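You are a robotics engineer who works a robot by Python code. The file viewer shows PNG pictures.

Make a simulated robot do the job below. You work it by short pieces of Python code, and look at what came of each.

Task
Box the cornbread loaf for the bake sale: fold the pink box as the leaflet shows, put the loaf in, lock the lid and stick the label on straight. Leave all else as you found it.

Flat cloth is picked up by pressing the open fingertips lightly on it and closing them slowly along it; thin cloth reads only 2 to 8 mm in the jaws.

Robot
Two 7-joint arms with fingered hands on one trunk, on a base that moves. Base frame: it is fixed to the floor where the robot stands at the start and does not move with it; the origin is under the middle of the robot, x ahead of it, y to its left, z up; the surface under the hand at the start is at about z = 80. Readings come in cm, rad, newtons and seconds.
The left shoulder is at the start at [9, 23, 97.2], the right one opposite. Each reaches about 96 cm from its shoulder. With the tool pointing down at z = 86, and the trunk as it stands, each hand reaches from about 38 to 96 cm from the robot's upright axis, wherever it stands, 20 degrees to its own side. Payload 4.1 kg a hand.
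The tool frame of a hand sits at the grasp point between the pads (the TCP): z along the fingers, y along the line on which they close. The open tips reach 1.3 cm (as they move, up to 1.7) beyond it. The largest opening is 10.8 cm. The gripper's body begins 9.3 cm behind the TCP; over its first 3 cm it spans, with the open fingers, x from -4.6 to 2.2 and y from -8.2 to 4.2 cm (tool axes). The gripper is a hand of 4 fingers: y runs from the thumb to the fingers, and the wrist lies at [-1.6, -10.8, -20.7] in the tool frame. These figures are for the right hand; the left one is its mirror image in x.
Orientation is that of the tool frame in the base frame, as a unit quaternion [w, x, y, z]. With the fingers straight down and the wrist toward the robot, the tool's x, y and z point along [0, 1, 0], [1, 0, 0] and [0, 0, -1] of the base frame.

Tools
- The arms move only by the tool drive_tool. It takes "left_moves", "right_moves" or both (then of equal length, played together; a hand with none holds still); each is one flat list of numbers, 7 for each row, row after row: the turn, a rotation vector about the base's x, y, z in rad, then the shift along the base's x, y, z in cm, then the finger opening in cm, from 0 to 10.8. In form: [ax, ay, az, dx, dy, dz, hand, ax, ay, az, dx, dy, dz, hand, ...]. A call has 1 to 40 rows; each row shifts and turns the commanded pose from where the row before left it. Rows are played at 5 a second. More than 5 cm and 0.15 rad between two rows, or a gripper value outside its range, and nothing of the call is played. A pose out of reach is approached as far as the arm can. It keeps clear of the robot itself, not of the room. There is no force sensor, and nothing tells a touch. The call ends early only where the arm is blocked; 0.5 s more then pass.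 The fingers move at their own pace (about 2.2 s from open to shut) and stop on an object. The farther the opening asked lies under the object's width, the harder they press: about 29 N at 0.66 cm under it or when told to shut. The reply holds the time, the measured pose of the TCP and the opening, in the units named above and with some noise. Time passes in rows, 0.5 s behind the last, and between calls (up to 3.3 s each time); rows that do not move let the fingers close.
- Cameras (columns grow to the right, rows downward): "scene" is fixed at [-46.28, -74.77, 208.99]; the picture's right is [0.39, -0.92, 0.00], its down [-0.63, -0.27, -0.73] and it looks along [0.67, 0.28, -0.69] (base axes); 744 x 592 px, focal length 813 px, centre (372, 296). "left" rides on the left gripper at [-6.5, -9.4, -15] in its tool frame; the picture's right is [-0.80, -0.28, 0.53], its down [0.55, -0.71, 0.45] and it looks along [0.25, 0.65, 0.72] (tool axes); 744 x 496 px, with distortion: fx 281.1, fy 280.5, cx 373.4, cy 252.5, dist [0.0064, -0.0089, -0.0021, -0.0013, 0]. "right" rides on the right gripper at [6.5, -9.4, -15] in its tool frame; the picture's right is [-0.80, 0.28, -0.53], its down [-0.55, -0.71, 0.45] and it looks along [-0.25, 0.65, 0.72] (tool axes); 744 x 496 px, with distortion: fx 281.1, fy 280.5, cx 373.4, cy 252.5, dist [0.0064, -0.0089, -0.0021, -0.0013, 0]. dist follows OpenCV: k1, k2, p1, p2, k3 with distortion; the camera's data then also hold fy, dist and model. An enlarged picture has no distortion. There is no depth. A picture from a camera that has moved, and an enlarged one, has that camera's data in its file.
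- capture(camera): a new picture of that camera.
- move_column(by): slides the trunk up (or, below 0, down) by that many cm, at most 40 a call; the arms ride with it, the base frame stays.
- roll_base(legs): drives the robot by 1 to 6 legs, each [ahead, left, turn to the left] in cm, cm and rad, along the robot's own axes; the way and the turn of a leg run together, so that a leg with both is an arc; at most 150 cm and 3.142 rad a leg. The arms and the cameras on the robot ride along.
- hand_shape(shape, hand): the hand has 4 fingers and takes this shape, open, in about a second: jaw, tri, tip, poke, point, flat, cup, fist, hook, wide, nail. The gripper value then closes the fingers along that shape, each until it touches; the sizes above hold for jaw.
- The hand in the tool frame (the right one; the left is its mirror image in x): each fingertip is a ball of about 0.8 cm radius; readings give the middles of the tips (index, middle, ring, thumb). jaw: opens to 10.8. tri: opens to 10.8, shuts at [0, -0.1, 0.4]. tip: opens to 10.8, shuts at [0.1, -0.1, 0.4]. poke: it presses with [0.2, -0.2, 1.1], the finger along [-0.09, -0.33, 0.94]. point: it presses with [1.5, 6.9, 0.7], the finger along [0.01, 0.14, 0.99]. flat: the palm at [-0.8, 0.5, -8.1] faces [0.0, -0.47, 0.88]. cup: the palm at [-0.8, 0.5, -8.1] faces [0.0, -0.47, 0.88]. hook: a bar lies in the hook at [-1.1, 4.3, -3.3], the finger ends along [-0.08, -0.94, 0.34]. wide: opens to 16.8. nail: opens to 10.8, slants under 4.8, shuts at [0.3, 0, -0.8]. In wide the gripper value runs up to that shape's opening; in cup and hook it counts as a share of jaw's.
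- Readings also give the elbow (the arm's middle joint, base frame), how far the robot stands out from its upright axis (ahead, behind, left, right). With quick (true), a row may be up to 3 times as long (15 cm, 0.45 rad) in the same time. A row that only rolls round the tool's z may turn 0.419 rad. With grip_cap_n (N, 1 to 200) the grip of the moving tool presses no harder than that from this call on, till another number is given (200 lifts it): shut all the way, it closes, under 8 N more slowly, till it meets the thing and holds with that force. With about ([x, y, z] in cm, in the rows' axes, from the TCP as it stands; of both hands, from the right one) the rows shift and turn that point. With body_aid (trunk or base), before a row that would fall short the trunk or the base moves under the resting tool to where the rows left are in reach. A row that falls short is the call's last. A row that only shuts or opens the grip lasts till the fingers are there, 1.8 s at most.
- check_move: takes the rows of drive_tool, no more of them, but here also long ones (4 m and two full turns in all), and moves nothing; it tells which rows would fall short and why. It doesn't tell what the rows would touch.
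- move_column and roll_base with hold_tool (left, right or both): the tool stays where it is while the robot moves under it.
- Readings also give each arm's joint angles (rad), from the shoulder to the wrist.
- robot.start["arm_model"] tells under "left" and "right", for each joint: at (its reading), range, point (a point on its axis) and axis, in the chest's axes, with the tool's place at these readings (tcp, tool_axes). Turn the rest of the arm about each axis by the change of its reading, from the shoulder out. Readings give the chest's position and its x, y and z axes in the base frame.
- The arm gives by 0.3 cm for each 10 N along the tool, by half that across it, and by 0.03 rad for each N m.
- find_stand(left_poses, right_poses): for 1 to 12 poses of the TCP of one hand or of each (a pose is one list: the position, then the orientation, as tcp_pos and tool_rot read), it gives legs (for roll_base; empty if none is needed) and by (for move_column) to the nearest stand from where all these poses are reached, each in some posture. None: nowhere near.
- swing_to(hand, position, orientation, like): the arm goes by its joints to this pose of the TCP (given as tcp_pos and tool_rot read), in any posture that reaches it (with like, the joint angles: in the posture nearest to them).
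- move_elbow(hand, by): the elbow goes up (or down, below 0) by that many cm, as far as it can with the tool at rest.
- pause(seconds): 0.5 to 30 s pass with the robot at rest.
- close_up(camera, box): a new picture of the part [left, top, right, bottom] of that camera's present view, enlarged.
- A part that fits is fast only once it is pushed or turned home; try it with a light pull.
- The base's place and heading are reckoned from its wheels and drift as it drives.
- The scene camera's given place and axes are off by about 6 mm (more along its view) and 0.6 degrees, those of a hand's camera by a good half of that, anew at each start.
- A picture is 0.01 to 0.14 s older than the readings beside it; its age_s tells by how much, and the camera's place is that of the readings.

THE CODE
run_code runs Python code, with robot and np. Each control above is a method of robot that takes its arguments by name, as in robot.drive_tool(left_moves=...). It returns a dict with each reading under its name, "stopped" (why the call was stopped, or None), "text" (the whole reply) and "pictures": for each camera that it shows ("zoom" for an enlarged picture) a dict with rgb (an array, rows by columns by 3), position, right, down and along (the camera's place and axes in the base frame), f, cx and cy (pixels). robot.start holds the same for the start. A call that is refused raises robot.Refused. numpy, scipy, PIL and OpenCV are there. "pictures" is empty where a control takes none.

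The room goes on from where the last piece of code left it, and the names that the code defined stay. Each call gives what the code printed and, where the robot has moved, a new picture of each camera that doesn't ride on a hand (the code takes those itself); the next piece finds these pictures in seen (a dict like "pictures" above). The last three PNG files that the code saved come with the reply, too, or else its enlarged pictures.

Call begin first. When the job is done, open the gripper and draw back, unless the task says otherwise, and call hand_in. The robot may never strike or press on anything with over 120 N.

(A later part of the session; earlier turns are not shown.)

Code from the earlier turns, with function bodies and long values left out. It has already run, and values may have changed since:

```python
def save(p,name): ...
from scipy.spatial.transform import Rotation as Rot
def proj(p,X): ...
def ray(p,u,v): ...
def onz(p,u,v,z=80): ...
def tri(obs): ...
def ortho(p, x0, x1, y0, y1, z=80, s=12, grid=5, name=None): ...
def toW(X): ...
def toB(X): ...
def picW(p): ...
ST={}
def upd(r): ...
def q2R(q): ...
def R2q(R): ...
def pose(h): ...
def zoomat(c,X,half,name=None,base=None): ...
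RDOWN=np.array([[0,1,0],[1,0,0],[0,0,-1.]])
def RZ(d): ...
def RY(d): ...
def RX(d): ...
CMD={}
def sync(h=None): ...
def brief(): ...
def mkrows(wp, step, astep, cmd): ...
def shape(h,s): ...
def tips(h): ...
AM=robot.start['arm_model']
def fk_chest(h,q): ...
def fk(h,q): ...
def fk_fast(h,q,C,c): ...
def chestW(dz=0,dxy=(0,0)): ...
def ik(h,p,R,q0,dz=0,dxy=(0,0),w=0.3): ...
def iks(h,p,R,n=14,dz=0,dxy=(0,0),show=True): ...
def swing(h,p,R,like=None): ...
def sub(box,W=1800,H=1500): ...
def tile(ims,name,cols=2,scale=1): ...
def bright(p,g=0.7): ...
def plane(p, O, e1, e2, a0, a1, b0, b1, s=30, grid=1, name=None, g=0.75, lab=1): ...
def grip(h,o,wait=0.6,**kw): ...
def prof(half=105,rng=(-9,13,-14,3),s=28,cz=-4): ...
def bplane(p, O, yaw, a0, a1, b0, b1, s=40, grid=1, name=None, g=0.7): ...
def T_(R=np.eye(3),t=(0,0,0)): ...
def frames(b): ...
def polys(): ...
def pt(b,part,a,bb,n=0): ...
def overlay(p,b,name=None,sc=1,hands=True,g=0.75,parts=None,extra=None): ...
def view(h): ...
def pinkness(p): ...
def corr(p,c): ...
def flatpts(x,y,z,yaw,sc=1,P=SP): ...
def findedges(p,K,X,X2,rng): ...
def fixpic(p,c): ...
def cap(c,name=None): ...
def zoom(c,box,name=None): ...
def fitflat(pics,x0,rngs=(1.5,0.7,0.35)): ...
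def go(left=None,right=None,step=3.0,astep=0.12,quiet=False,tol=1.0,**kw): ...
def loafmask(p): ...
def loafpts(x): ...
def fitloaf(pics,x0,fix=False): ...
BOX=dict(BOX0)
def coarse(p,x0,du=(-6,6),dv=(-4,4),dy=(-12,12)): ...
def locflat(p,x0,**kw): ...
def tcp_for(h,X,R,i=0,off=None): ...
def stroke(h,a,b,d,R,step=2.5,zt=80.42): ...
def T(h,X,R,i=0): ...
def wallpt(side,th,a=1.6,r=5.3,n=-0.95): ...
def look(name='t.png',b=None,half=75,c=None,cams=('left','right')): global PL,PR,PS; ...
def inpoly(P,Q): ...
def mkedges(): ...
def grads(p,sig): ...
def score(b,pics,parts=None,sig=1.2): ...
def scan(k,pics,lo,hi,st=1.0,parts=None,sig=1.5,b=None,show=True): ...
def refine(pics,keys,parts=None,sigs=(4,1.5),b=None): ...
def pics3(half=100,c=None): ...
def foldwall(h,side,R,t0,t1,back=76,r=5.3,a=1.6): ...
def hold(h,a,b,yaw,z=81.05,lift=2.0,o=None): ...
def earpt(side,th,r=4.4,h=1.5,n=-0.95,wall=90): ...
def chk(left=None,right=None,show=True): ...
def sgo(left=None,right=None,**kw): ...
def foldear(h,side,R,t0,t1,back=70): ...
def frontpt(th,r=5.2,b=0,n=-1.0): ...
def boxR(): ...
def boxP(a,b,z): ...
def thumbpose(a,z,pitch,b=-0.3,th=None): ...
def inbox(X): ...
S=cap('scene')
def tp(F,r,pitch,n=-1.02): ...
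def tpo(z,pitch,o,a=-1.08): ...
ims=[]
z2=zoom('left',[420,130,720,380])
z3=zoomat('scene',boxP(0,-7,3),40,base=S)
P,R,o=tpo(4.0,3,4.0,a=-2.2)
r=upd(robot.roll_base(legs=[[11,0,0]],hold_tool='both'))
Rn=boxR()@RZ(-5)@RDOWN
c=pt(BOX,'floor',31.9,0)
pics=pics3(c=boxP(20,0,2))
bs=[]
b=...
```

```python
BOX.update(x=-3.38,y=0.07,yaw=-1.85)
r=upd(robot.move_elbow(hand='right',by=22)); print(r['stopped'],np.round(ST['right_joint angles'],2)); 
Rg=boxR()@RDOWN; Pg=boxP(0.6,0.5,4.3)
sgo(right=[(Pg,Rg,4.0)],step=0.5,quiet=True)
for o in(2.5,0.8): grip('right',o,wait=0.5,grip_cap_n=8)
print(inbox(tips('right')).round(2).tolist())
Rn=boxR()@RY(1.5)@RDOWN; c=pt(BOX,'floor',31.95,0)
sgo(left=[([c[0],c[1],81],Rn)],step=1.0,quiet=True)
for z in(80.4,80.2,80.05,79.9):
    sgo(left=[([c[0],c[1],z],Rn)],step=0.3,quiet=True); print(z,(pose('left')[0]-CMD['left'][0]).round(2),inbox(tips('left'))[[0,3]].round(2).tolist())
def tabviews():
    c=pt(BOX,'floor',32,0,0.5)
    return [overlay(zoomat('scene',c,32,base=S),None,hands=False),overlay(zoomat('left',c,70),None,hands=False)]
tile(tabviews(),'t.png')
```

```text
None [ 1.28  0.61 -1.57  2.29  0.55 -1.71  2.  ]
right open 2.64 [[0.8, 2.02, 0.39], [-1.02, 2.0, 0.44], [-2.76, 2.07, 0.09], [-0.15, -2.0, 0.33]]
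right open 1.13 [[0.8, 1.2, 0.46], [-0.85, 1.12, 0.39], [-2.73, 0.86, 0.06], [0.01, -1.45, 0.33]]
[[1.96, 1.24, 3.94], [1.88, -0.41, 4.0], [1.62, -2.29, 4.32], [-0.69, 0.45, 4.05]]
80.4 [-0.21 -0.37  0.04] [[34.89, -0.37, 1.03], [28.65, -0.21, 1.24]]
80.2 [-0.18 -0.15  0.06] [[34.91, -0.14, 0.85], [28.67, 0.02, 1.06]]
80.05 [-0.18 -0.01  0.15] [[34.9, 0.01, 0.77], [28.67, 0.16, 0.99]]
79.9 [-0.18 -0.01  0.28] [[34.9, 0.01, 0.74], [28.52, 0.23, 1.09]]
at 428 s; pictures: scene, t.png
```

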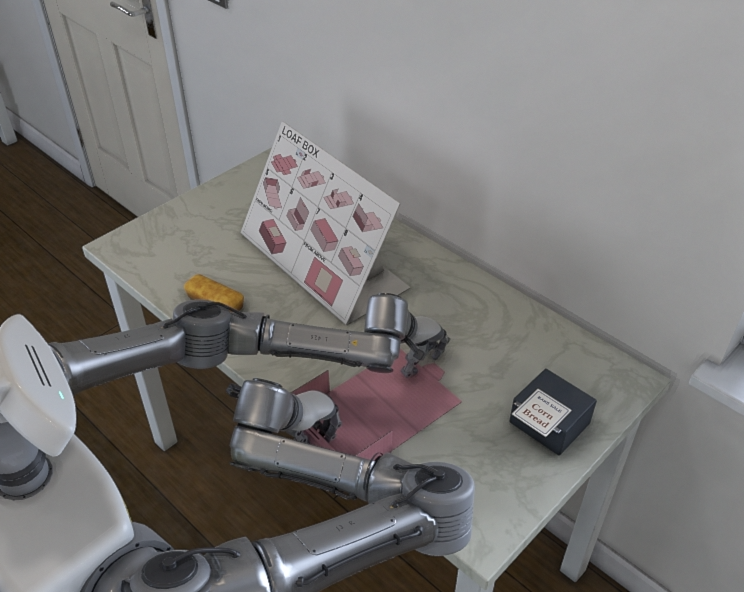

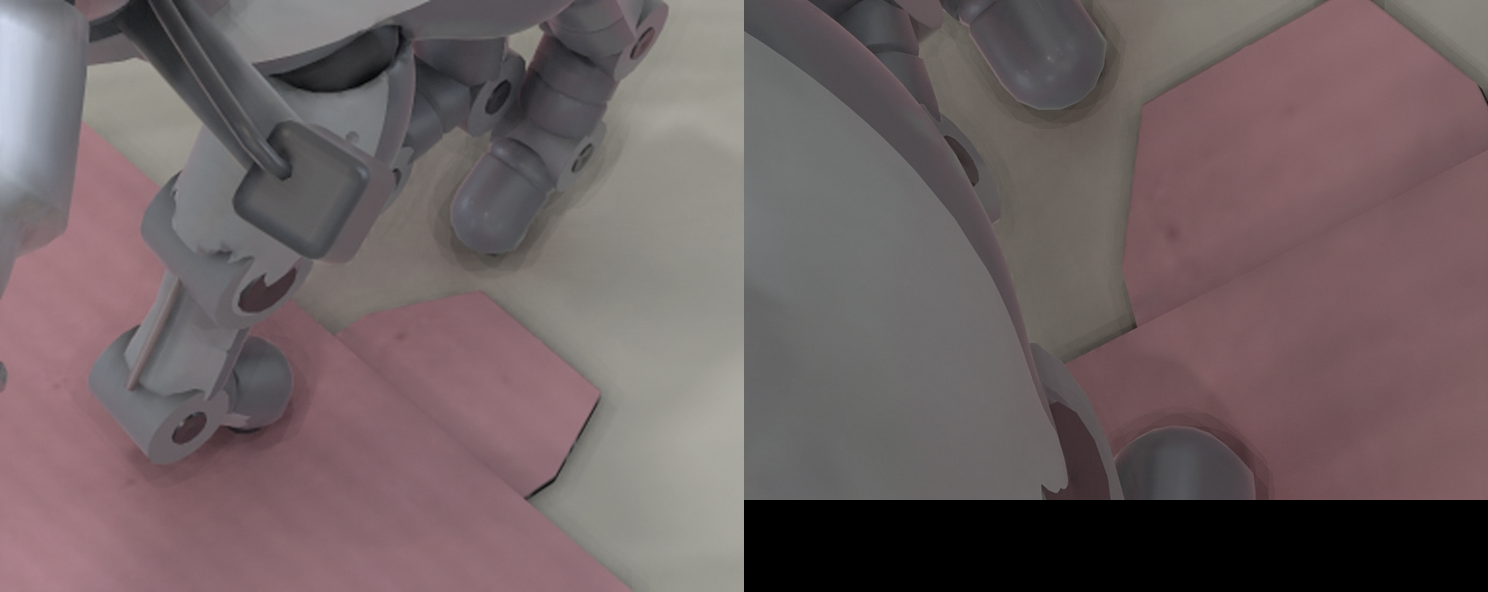

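```python
sgo(left=[(CMD['left'][0]+[0,0,1.5],Rn)],step=0.7,quiet=True)
pics=pics3(c=boxP(20,0,2)); BOX['yaw']=-6; scan('yaw',pics,-10,0,0.5,parts=['lid','tab','B']); refine(pics,['x','y','yaw'],sigs=(3,1.2))
b=dict(BOX); refine(pics[:1],['x','y'],parts=['lid','tab'],sigs=(2,1.2),b=b)
Rn=boxR()@RY(1.5)@RDOWN; c=pt(b,'floor',31.95,0)
sgo(left=[([c[0],c[1],81],Rn)],step=1.0,quiet=True)
sgo(left=[([c[0],c[1],79.95],Rn)],step=0.3,quiet=True); print((pose('left')[0]-CMD['left'][0]).round(2),inbox(tips('left'))[[0,3]].round(2).tolist())
tile(tabviews(),'t.png')
```

```text
yaw -6.0 peak/median 1.63
{'x': -3.52, 'y': 0.21, 'yaw': -6.31}
{'x': -3.49, 'y': 0.09}
[-0.11  0.02  0.17] [[35.13, -0.11, 0.68], [28.72, 0.13, 0.94]]
at 432 s; pictures: scene, t.png
```

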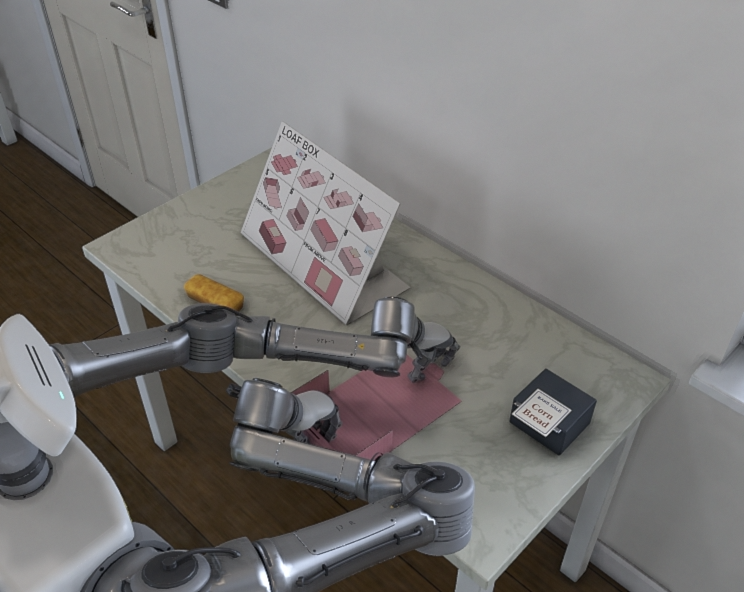

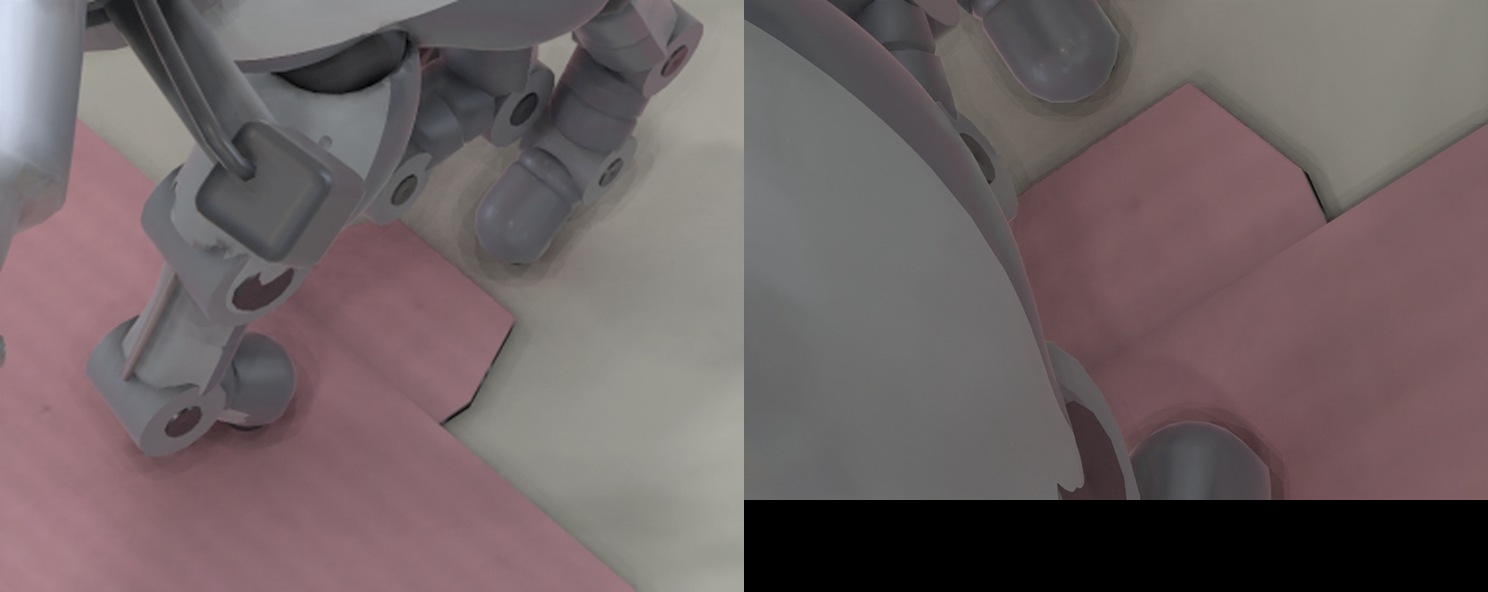

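```python
ims=[]
for o in(3.2,2.0):
    grip('left',o,wait=0.8,grip_cap_n=5); print((pose('left')[0]-CMD['left'][0]).round(2),inbox(tips('left'))[[0,3]].round(2).tolist())
    ims+=tabviews()
tile(ims,'t.png')
```

```text
left open 3.14 [[-0.07, 2.3, -0.82], [0.86, -0.42, -5.14], [2.74, -0.71, -6.04], [0.0, -2.43, -0.91]]
[-0.14  0.04  0.04] [[34.17, -0.18, 0.6], [29.45, -0.08, 0.81]]
left open 2.5 [[-0.03, 2.3, -0.78], [0.87, -0.26, -6.08], [2.69, -0.58, -6.9], [-0.09, -1.55, -1.01]]
[ 0.02 -0.12  0.  ] [[34.34, -0.27, 0.53], [30.5, -0.32, 0.84]]
at 436 s; pictures: scene, t.png
```

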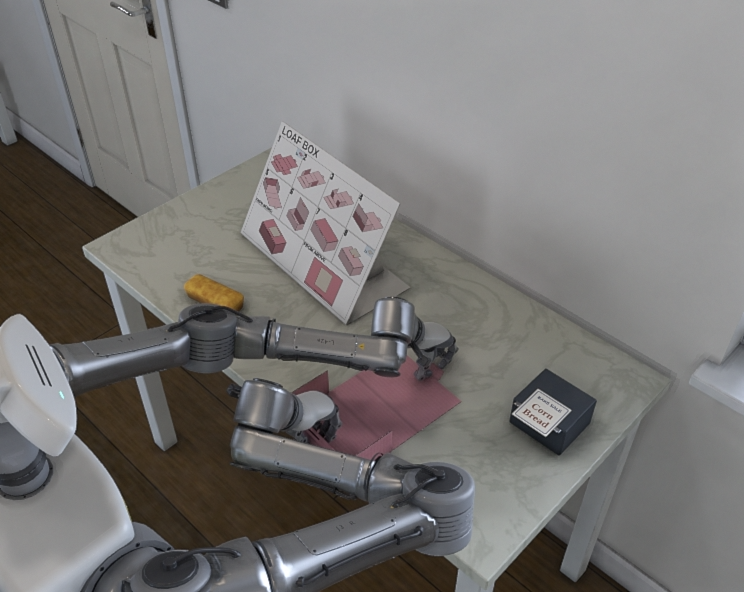

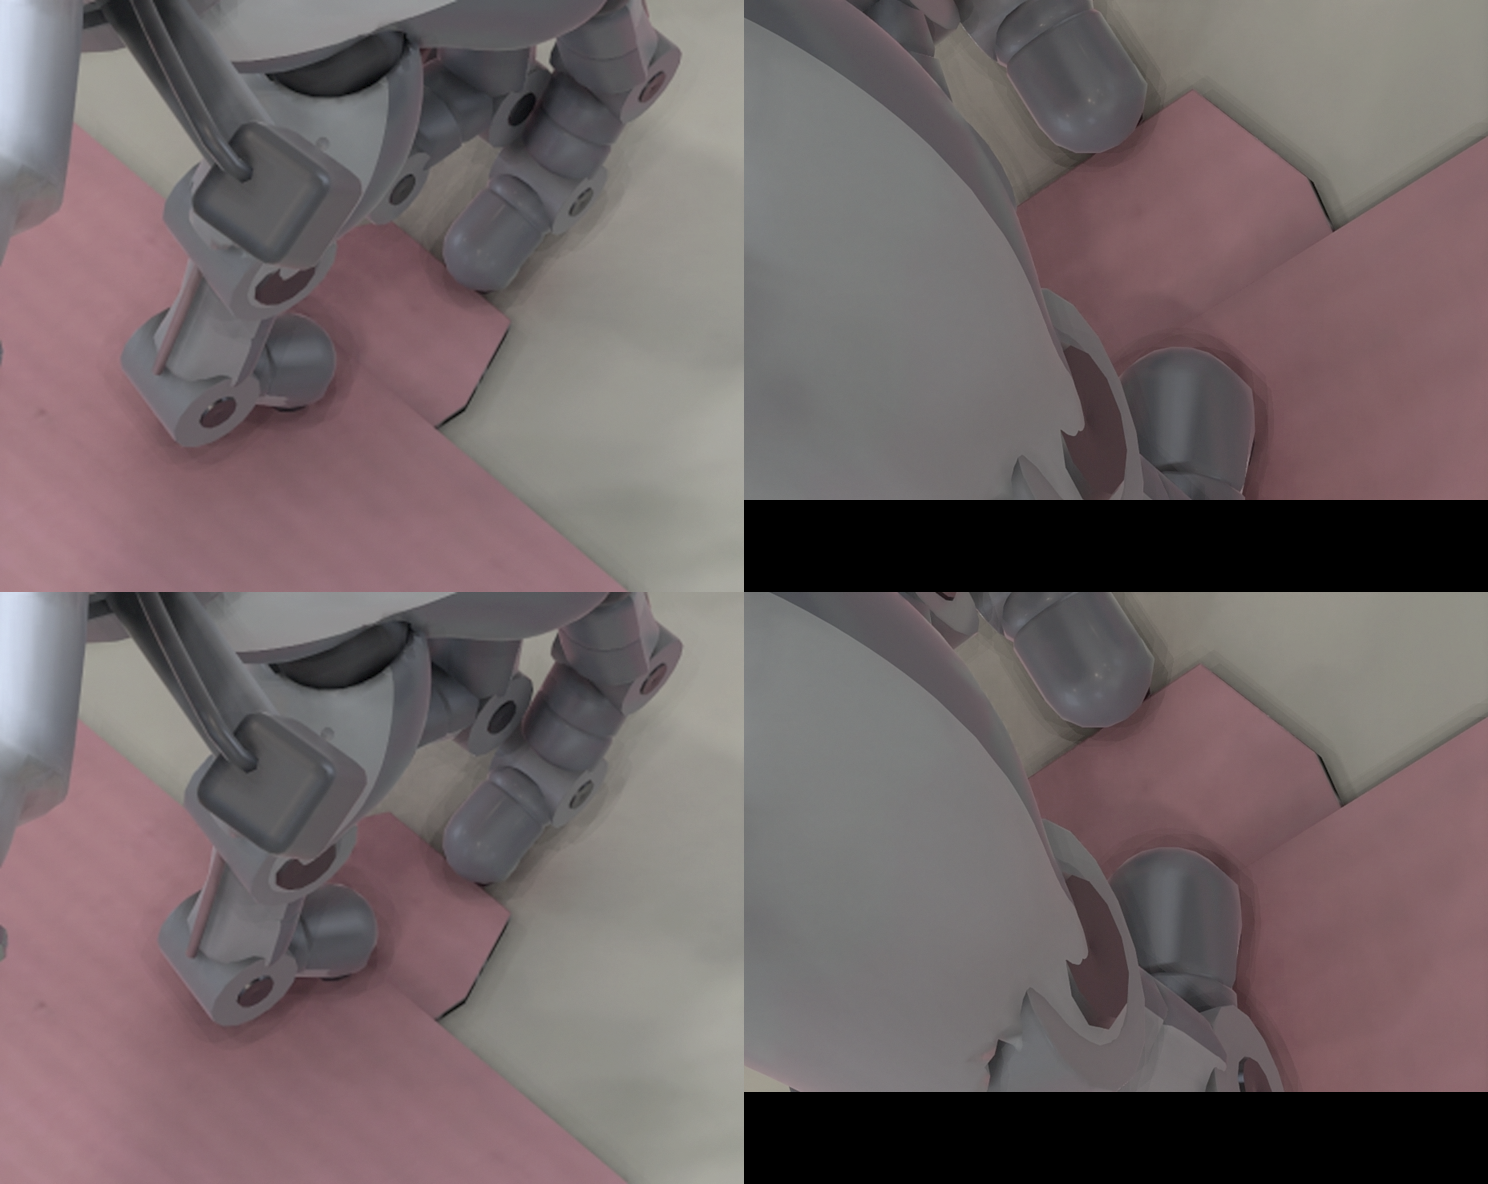

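```python
def pivot(h,X,Rd):
    P,R,o=CMD[h]; X=np.asarray(X,float); return (X+Rd@(P-X),Rd@R)
Xp=CMD['left'][0]+CMD['left'][1]@np.array(ST['left_fingertips'][3])
ims=[]
for d in(7,9):
    sgo(left=[pivot('left',Xp,boxR()@RY(-d)@boxR().T)],step=0.2,astep=0.03,quiet=True); upd(robot.pause(seconds=0.5))
    print(ST['left_opening'],(pose('left')[0]-CMD['left'][0]).round(2),inbox(tips('left'))[[0,3]].round(2).tolist())
    ims+=tabviews()
tile(ims,'t.png')
```

```text
2.23 [-0.1  -0.05  0.03] [[33.96, -0.39, 1.06], [30.48, -0.32, 0.89]]
2.21 [-0.28  0.07  0.18] [[33.68, -0.3, 1.77], [30.28, -0.22, 1.05]]
at 440 s; pictures: scene, t.png
```

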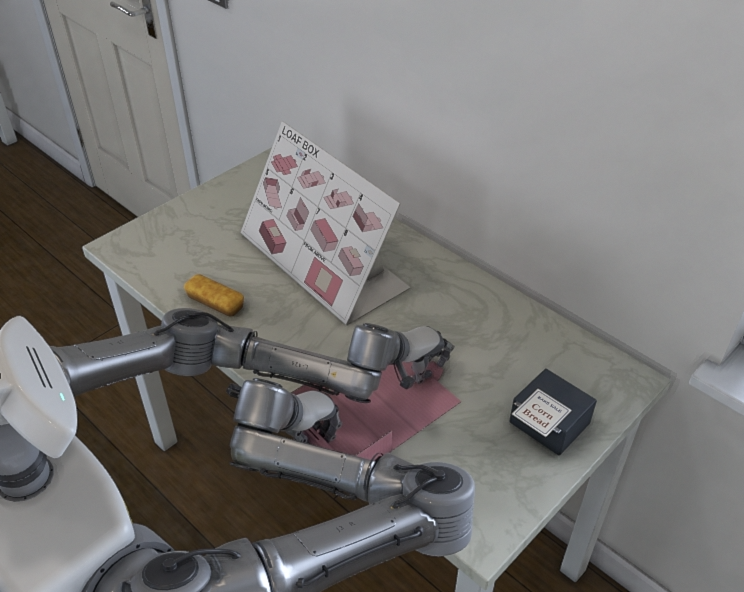

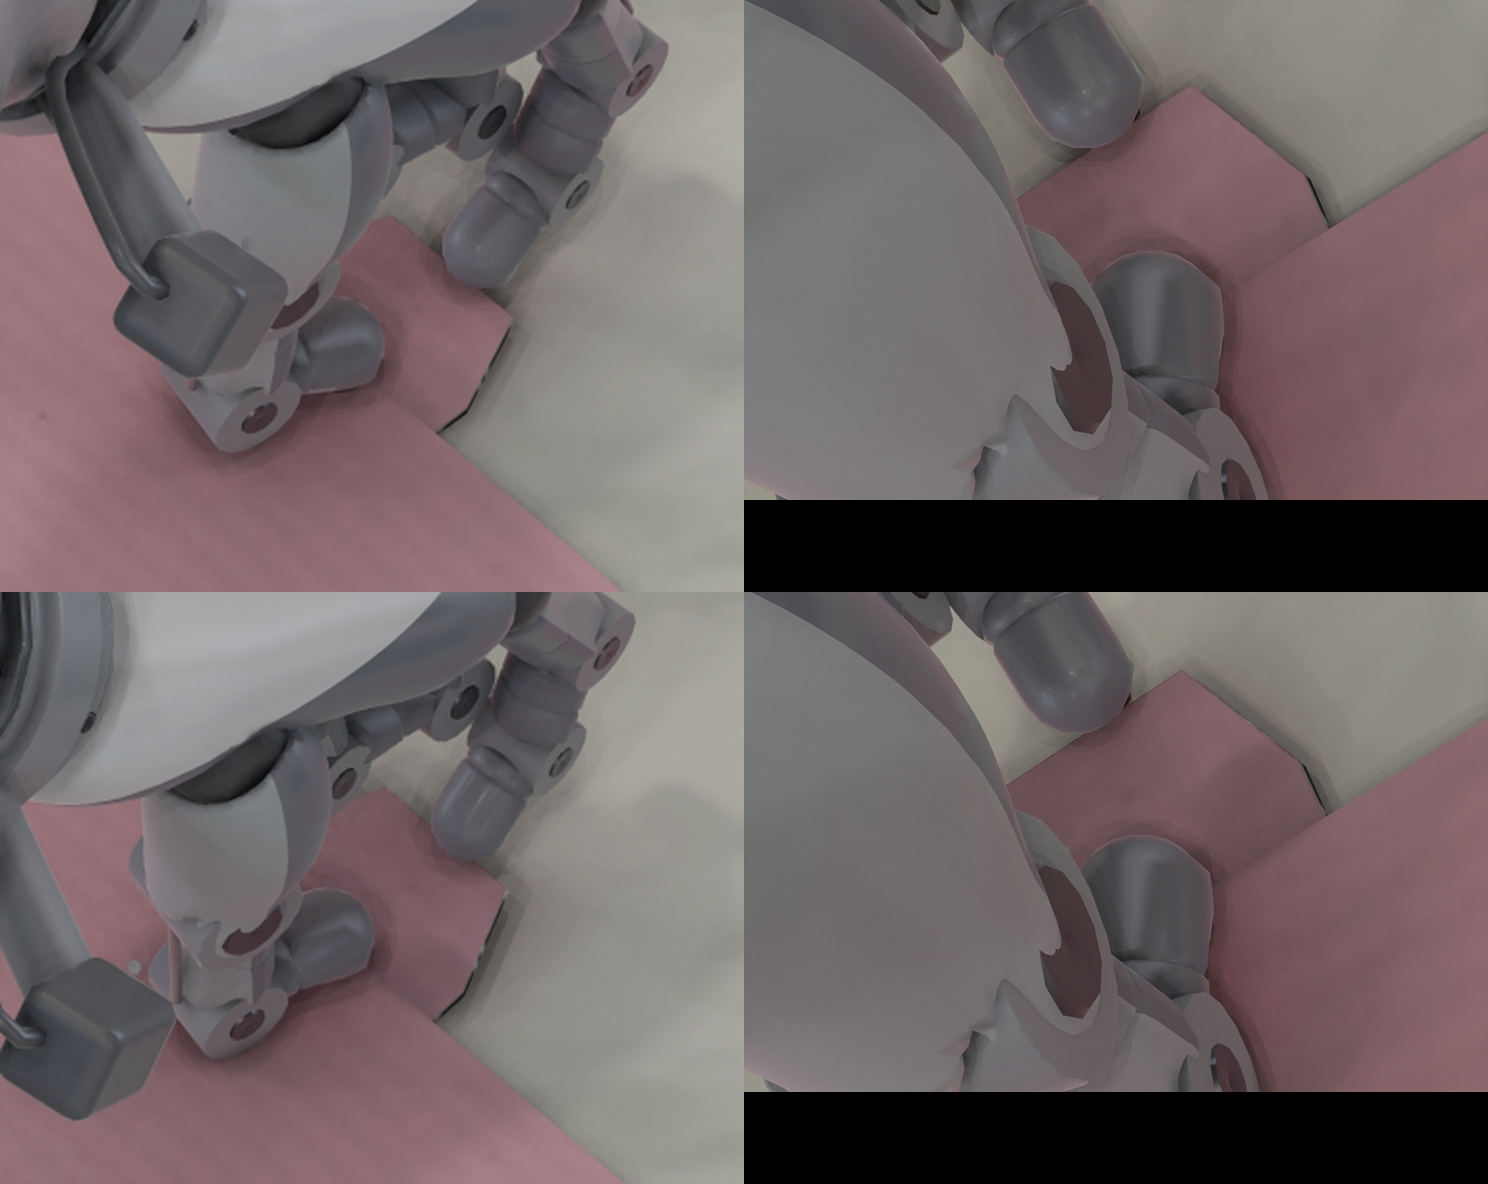

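```python
def armgeo(h,q=None):
    q=ST[h+'_joint angles'] if q is None else q
    m=AM[h]; T=np.eye(4); pts=[];ax=[]
    for i in range(7):
        a=np.array(m['axis'][i]);a=a/np.linalg.norm(a);p=np.array(m['point'][i])
        pts.append(T[:3,:3]@p+T[:3,3]); ax.append(T[:3,:3]@a)
        Ti=np.eye(4);Ti[:3,:3]=Rot.from_rotvec(a*(q[i]-m['at'][i])).as_matrix();Ti[:3,3]=p-Ti[:3,:3]@p
        T=T@Ti
    C,c=chestW(); pts=np.array(pts)@C.T+c; ax=np.array(ax)@C.T
    w=pts[5]; f=pts[4]+ax[4]*((w-pts[4])@ax[4]); d=(f-w)/np.linalg.norm(f-w)
    return dict(wrist=w,fore=f,cap=w+10.5*d,top=w-4.5*d,j5=pts[4],elbow=pts[3])
for h in('left','right'): print(h,{k:v.round(1).tolist() for k,v in armgeo(h).items()})
p=cap('scene'); z=zoom('scene',[220,300,480,500]); overlay(z,BOX,'t.png',extra=[v for h in('left','right') for v in armgeo(h).values()])
c=pt(BOX,'floor',32,0,0.5); pp=[zoomat('scene',c,32,base=S),zoomat('left',c,70)]
refine(pp[:1],['x','y'],parts=['lid'],sigs=(3,1.2),b=b); scan('tab',pp[:1],0,50,b=b)
```

```text
left {'wrist': [12.7, 0.0, 98.0], 'fore': [8.7, -1.6, 93.2], 'cap': [6.2, -2.6, 90.2], 'top': [15.5, 1.2, 101.4], 'j5': [-3.0, 17.3, 96.4], 'elbow': [-10.8, 24.5, 99.2]}
right {'wrist': [-13.9, -0.8, 105.2], 'fore': [-18.7, -3.2, 101.6], 'cap': [-21.7, -4.6, 99.3], 'top': [-10.6, 0.9, 107.7], 'j5': [-10.9, -23.9, 104.9], 'elbow': [-10.0, -34.6, 107.5]}
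{'x': -3.69, 'y': 0.14}
tab 9.0 peak/median 1.19
at 440 s; pictures: t.png
```

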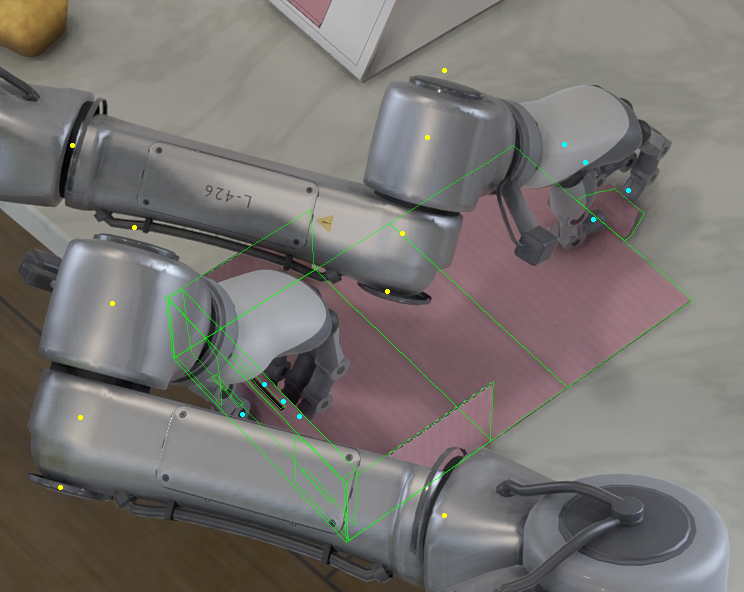

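```python
grip('left',4.8,wait=0.6)
Rn2=boxR()@RY(17)@RDOWN
def idx(X,R,h='left',i=0): return (tcp_for(h,X,R,i),R)
sgo(left=[(CMD['left'][0]+[0.5,0,3],None)],step=1,quiet=True)
sgo(left=[idx(boxP(36.5,0,4.5),Rn2)],step=1,astep=0.1)
pics=pics3(c=boxP(20,0,2)); refine(pics,['x','y','yaw'],sigs=(2,1.2))
Gp0=[CMD['right'][0].copy(),CMD['right'][1].copy()]
PIV=np.array([-0.7,0,80.0])
def rock(al):
    Rd=RY(-al); return (PIV+Rd@(Gp0[0]-PIV),Rd@Gp0[1])
sgo(right=[rock(2),rock(4),rock(5.5)],step=0.3,astep=0.03); upd(robot.pause(seconds=0.5))
def lidh():
    c=boxP(28,0,1); ps=zoomat('scene',c,60,base=S); pl=cap('left'); b=dict(BOX); b['tab']=0
    best=[]
    for h_ in np.arange(0,4,0.1):
        bb={**b,'B':np.degrees(h_/18.85)}; best.append((score(bb,[ps,pl],['lid','tab'],1.5),h_,bb))
    s_,h_,bb=max(best,key=lambda t:t[0]); print('lid end height',round(h_,1)); tile([overlay(ps,bb),overlay(pl,bb)],'t.png'); return h_
lidh()
```

```text
left open 4.79 [[0.04, 3.15, -0.82], [0.9, -0.39, -5.06], [2.68, -0.66, -6.01], [0.21, -3.34, -0.91]]
['left hand would fall short: row 2 (row 2: the arm is stretched; short by 0.3 cm and 0.122 rad; no clear posture reaches the last pose from here; it does with the base 10.0 cm ahead and 0.0 to the left; it does with the tool turned by [-0.244, -0.471, 0.0] rad about the base axes; with body_aid the robot looks for a place from which the rows are in reach)']
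Traceback (most recent call last):
  File "code83", line 6, in <module>
    sgo(left=[idx(boxP(36.5,0,4.5),Rn2)],step=1,astep=0.1)
    ~~~^^^^^^^^^^^^^^^^^^^^^^^^^^^^^^^^^^^^^^^^^^^^^^^^^^^
  File "code54", line 14, in sgo
    if not chk(left,right,False): raise RuntimeError('out of reach')
                                  ^^^^^^^^^^^^^^^^^^^^^^^^^^^^^^^^^^
RuntimeError: out of reach
at 443 s; pictures: scene
```

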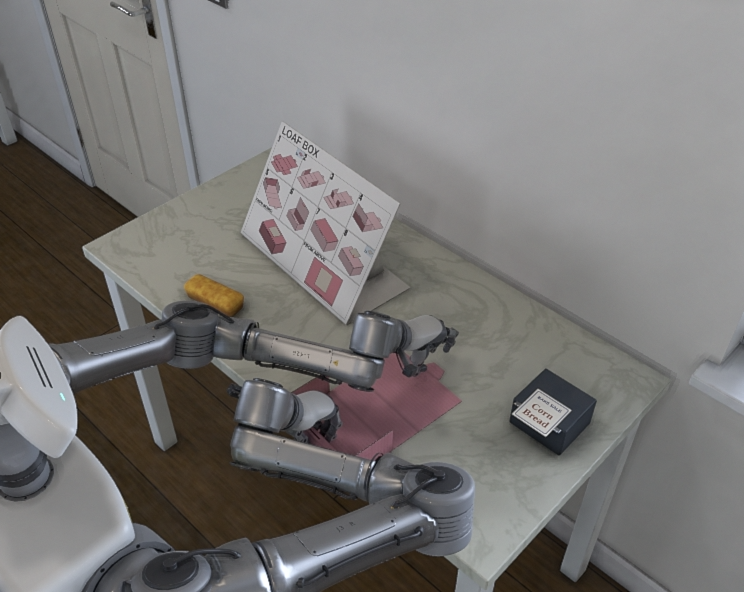

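```python
sgo(left=[(CMD['left'][0]+[0,0,3],boxR()@RDOWN)],step=1,astep=0.1,quiet=True)
grip('right',3.6,wait=0.6)
r=upd(robot.roll_base(legs=[[0,-14,0],[6,0,0]],hold_tool='both')); print(r['stopped']); brief(); sync()
pics=pics3(c=boxP(20,0,2)); bs=[]
for p in pics:
    b=dict(BOX); b['tab']=3; refine([p],['x','y','yaw'],sigs=(4,2,1.2),b=b); bs.append(b)
tile([overlay(p,b) for p,b in zip(pics,bs)],'t.png')
```

```text
right open 3.66 [[0.8, 2.53, 0.41], [-0.87, 2.46, 0.41], [-2.87, 2.59, 0.07], [-0.22, -2.66, 0.27]]
None
left tcp [28.87 -3.07 86.57] err [-0.13  0.38  0.16] rot err [-0.1 -0.1 -0.2] open 4.87 nail q [ 1.13  0.64 -1.08  1.53  0.74 -1.23  1.02] elb [ -6.  24. 104.]
right tcp [-2.61  0.74 84.35] err [ 0.15  0.19 -0.1 ] rot err [ 0.  -0.2  0.3] open 3.66 jaw q [ 1.36  0.22 -1.52  2.09  0.71 -1.85  2.13] elb [ -3. -33. 106.]
{'x': -3.69, 'y': -0.14, 'yaw': -5.7}
{'x': -3.39, 'y': 0.2, 'yaw': -6.09}
{'x': -3.54, 'y': 0.06, 'yaw': -5.92}
at 451 s; pictures: scene, t.png
```

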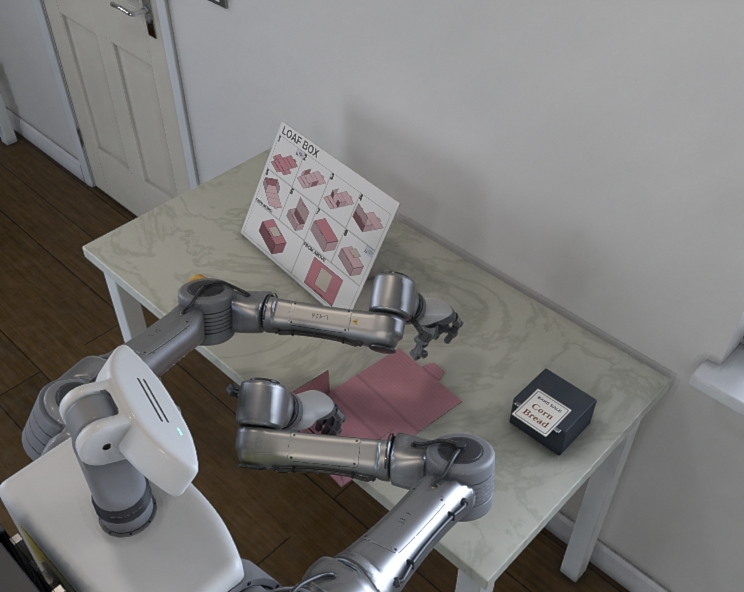

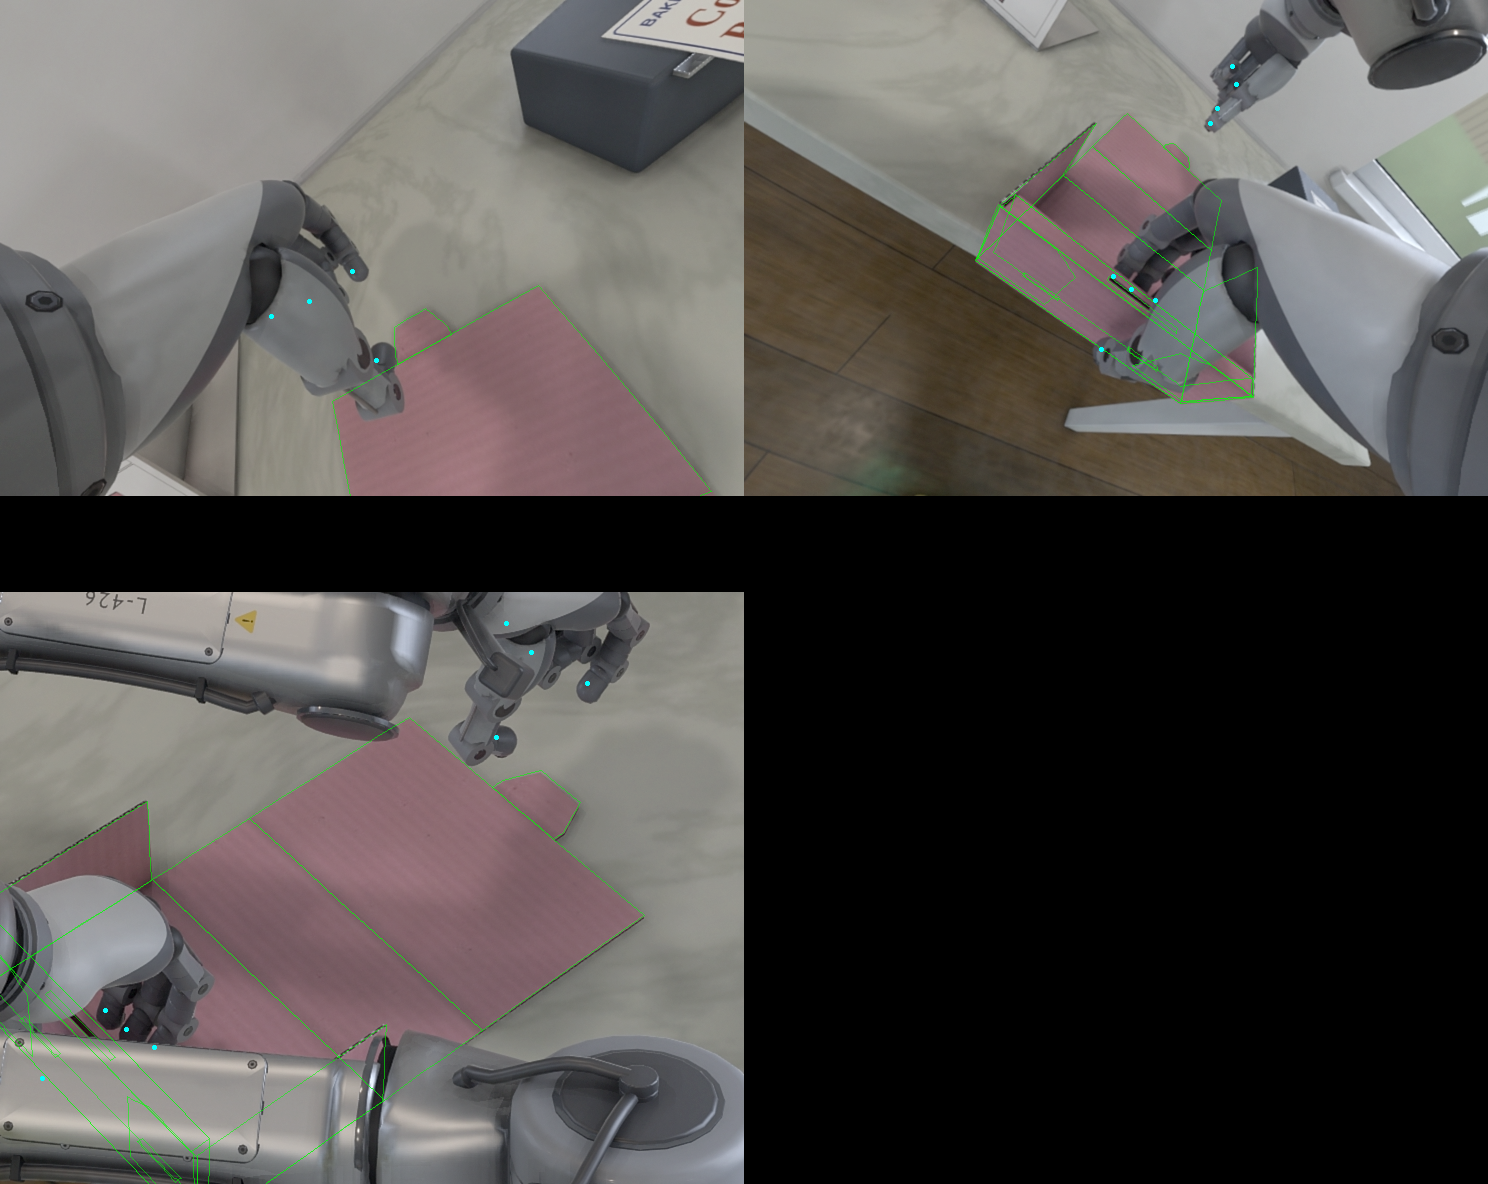

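```python
BOX.update(x=-3.54,y=0.05,yaw=-5.9,tab=3)
for o in(2.5,0.8): grip('right',o,wait=0.5,grip_cap_n=8)
Rn2=boxR()@RY(17)@RDOWN
sgo(left=[idx(boxP(36.5,0,5.0),Rn2)],step=1,astep=0.1)
pics=pics3(c=boxP(20,0,2)); refine(pics,['x','y','yaw'],sigs=(2,1.2))
Gp0=[CMD['right'][0].copy(),CMD['right'][1].copy()]
PIV=np.array([-0.7,0,80.0])
def rock(al):
    Rd=RY(-al); return (PIV+Rd@(Gp0[0]-PIV),Rd@Gp0[1])
sgo(right=[rock(2),rock(4),rock(5.5)],step=0.3,astep=0.03); upd(robot.pause(seconds=0.5))
def lidh():
    c=boxP(28,0,1); ps=zoomat('scene',c,60,base=S); pl=cap('left'); b=dict(BOX)
    best=[]
    for h_ in np.arange(0,4,0.1):
        bb={**b,'B':np.degrees(h_/18.85)}; best.append((score(bb,[ps,pl],['lid','tab'],1.5),h_,bb))
    s_,h_,bb=max(best,key=lambda t:t[0]); print('lid end height',round(h_,1)); tile([overlay(ps,bb),overlay(pl,bb)],'t.png'); return h_
lidh()
```

```text
right open 2.54 [[0.89, 1.99, 0.36], [-0.85, 1.98, 0.39], [-2.83, 2.12, 0.0], [-0.16, -2.15, 0.31]]
right open 1.2 [[0.76, 1.22, 0.47], [-0.86, 1.13, 0.41], [-2.77, 0.9, 0.04], [0.01, -1.6, 0.28]]
left tcp [29.34 -3.5  85.1 ] err [-0.07 -0.15 -0.16] rot err [ 0.   0.1 -0.4] open 4.87 nail q [ 1.26  0.5  -1.07  1.18  1.06 -1.35  0.78] elb [ -4.  18. 107.]
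right tcp [-2.72  0.44 84.47] err [-0.11 -0.3   0.12] rot err [ 0.1 -0.1  0. ] open 1.14 jaw q [ 1.36  0.22 -1.52  2.09  0.71 -1.85  2.13] elb [ -3. -33. 106.]
{'x': -3.37, 'y': 0.23, 'yaw': -7.98}
left tcp [29.34 -3.49 85.13] err [-0.07 -0.14 -0.13] rot err [ 0.1 -0.1 -0.4] open 4.87 nail q [ 1.26  0.5  -1.07  1.18  1.06 -1.35  0.78] elb [ -4.  17. 107.]
right tcp [-3.    0.52 84.18] err [ 0.02 -0.22  0.03] rot err [ 0.1  0.3 -0.1] open 1.14 jaw q [ 1.5   0.21 -1.67  2.13  0.72 -1.79  2.31] elb [ -2. -31. 111.]
lid end height 1.1
at 460 s; pictures: scene, t.png
```

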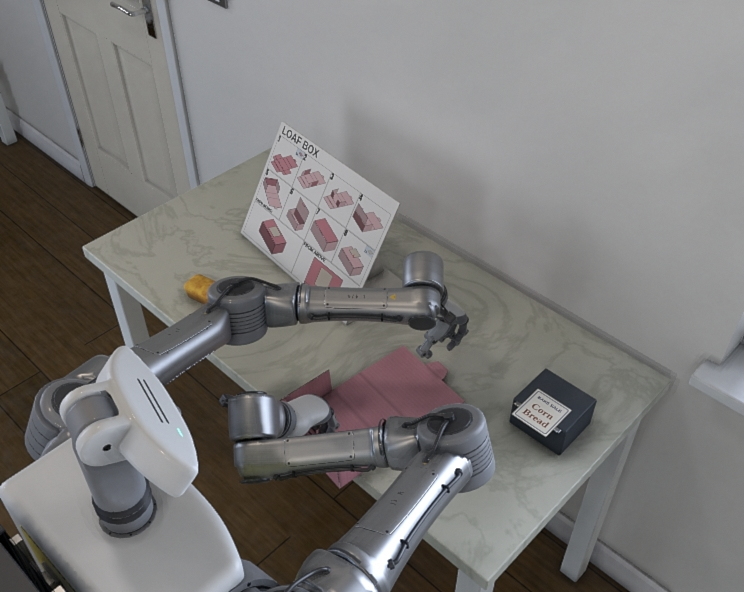

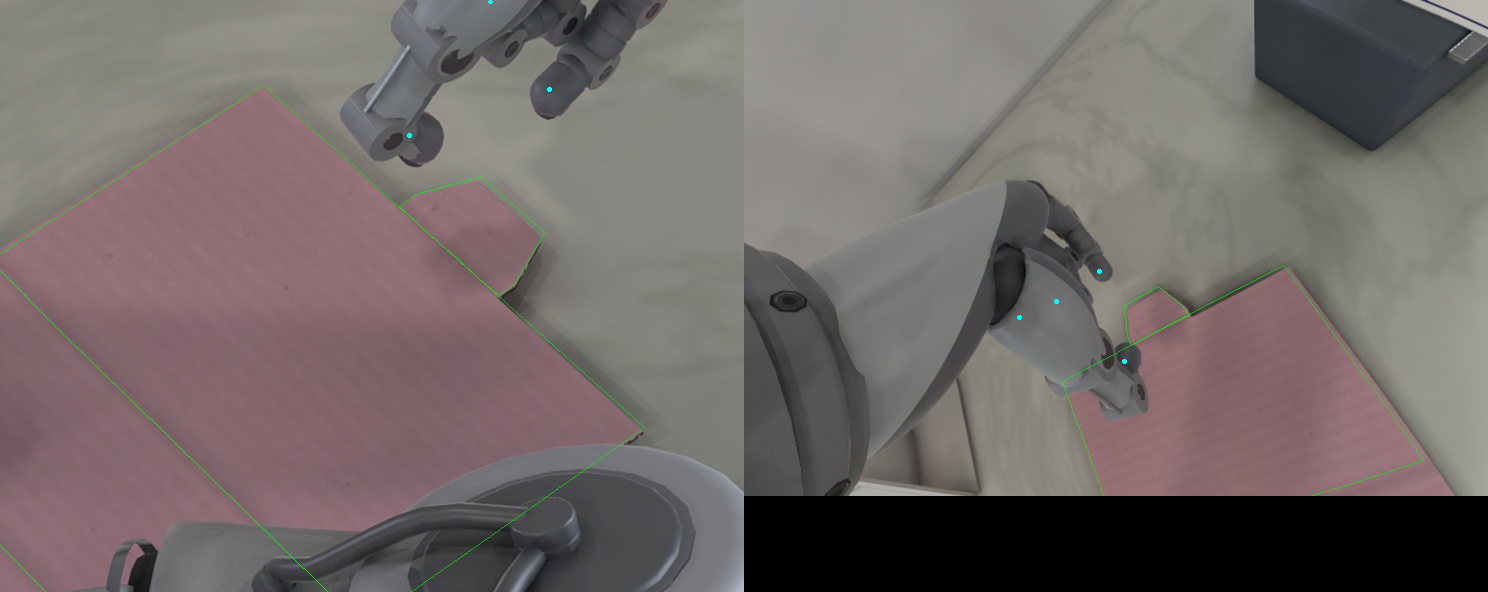

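```python
sgo(right=[rock(7),rock(8.5)],step=0.3,astep=0.03,quiet=True); upd(robot.pause(seconds=0.6))
c=boxP(30,0,2); ps=zoomat('scene',c,55,base=S); pl=zoomat('left',c+[0,-2,0],130)
# lid as a free plate: pitch about the floor origin
best=[]
for pi in np.arange(-7,-1,0.25):
    for yw in np.arange(-10,-6,0.5):
        bb={**BOX,'pitch':pi,'yaw':yw,'tab':0,'z':80.0}; best.append((score(bb,[ps,pl],['lid','tab'],3),bb))
bb=max(best,key=lambda t:t[0])[1]; refine([ps,pl],['x','y','z','yaw','roll','tab'],parts=['lid','tab'],sigs=(3,1.5),b=bb)
print(pt(bb,'tab',0,0).round(2),pt(bb,'tab',2.9,0).round(2))
tile([overlay(ps,bb),overlay(pl,bb)],'t.png')
```

```text
{'x': -3.77, 'y': 0.1, 'z': 80.5, 'yaw': -7.31, 'roll': 0.45, 'tab': -1.26}
[27.15 -3.87 82.68] [30.02 -4.24 82.82]
at 461 s; pictures: scene, t.png
```

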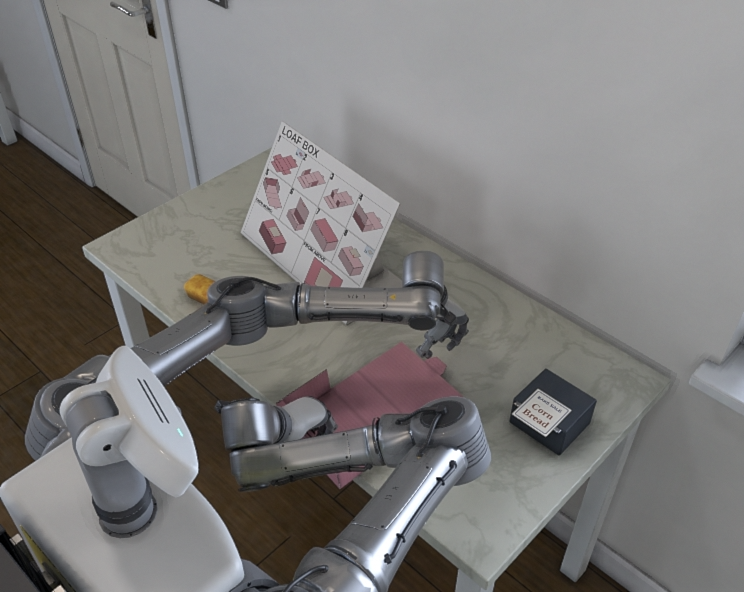

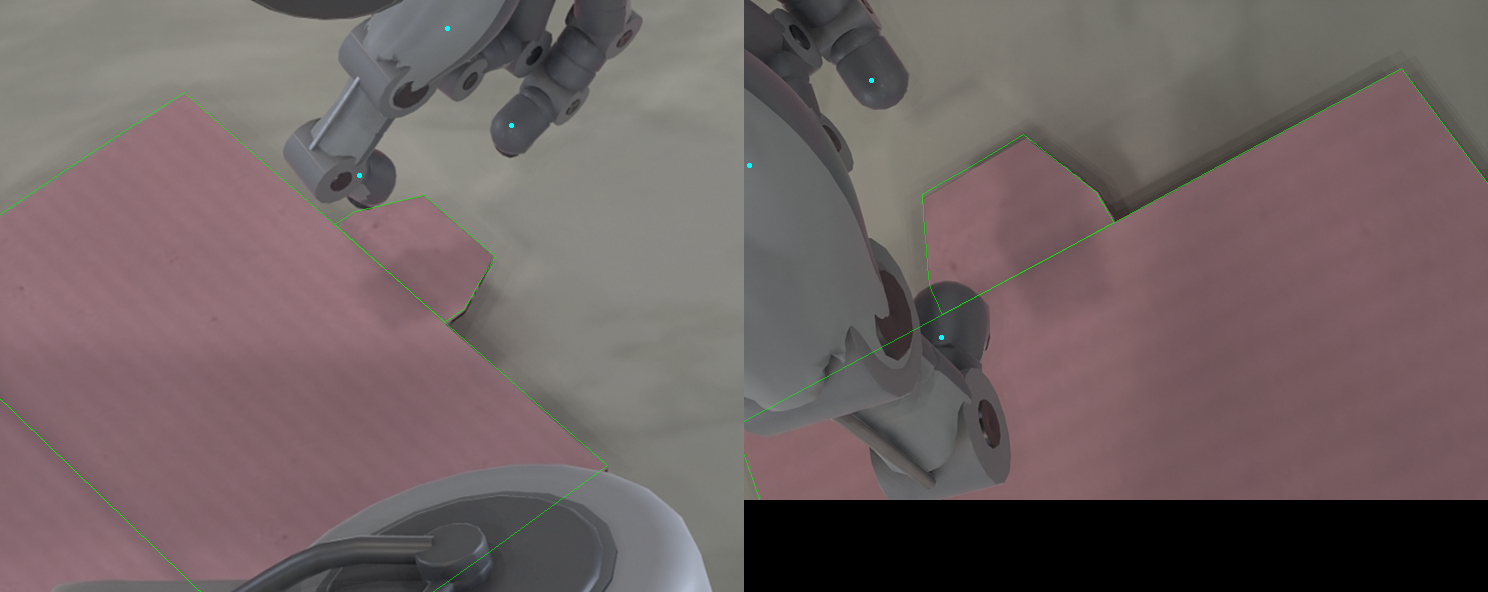

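```python
TC=pt(bb,'tab',0,0); TC[2]=80.15; Ry=RZ(bb['yaw'])
def tabP(da,z): return TC+Ry@np.array([da,0,0])+[0,0,z]
def tabR(p): return Ry@RY(-p)@RDOWN
sgo(left=[idx(tabP(4.6,4.5),tabR(-24)),idx(tabP(4.4,1.05),tabR(-24))],step=0.7,astep=0.06)
v1=tabviews()
sgo(left=[idx(tabP(2.4,1.05),tabR(-24))],step=0.4,quiet=True)
print(((tips('left')-TC)@Ry).round(2)[[0,3]])
def tabviews():
    c=tabP(0.5,1.5)
    return [overlay(zoomat('scene',c,32,base=S),None,hands=False),overlay(zoomat('left',c,70),None,hands=False)]
tile(v1+tabviews(),'t.png')
```

```text
left tcp [28.18 -4.27 81.58] err [-0.03 -0.28 -0.14] rot err [ 0.  -0.1 -0.4] open 4.87 nail q [ 1.26  0.42 -1.08  1.03  1.13 -1.38  0.68] elb [ -3.  15. 106.]
right tcp [-3.4   0.51 83.98] err [-0.17 -0.23 -0.04] rot err [ 0.   0.2 -0.1] open 1.04 jaw q [ 1.54  0.19 -1.72  2.14  0.7  -1.81  2.36] elb [ -3. -31. 112.]
[[ 2.41 -0.08  0.9 ]
 [-3.62  0.19  3.59]]
at 465 s; pictures: scene, t.png
```

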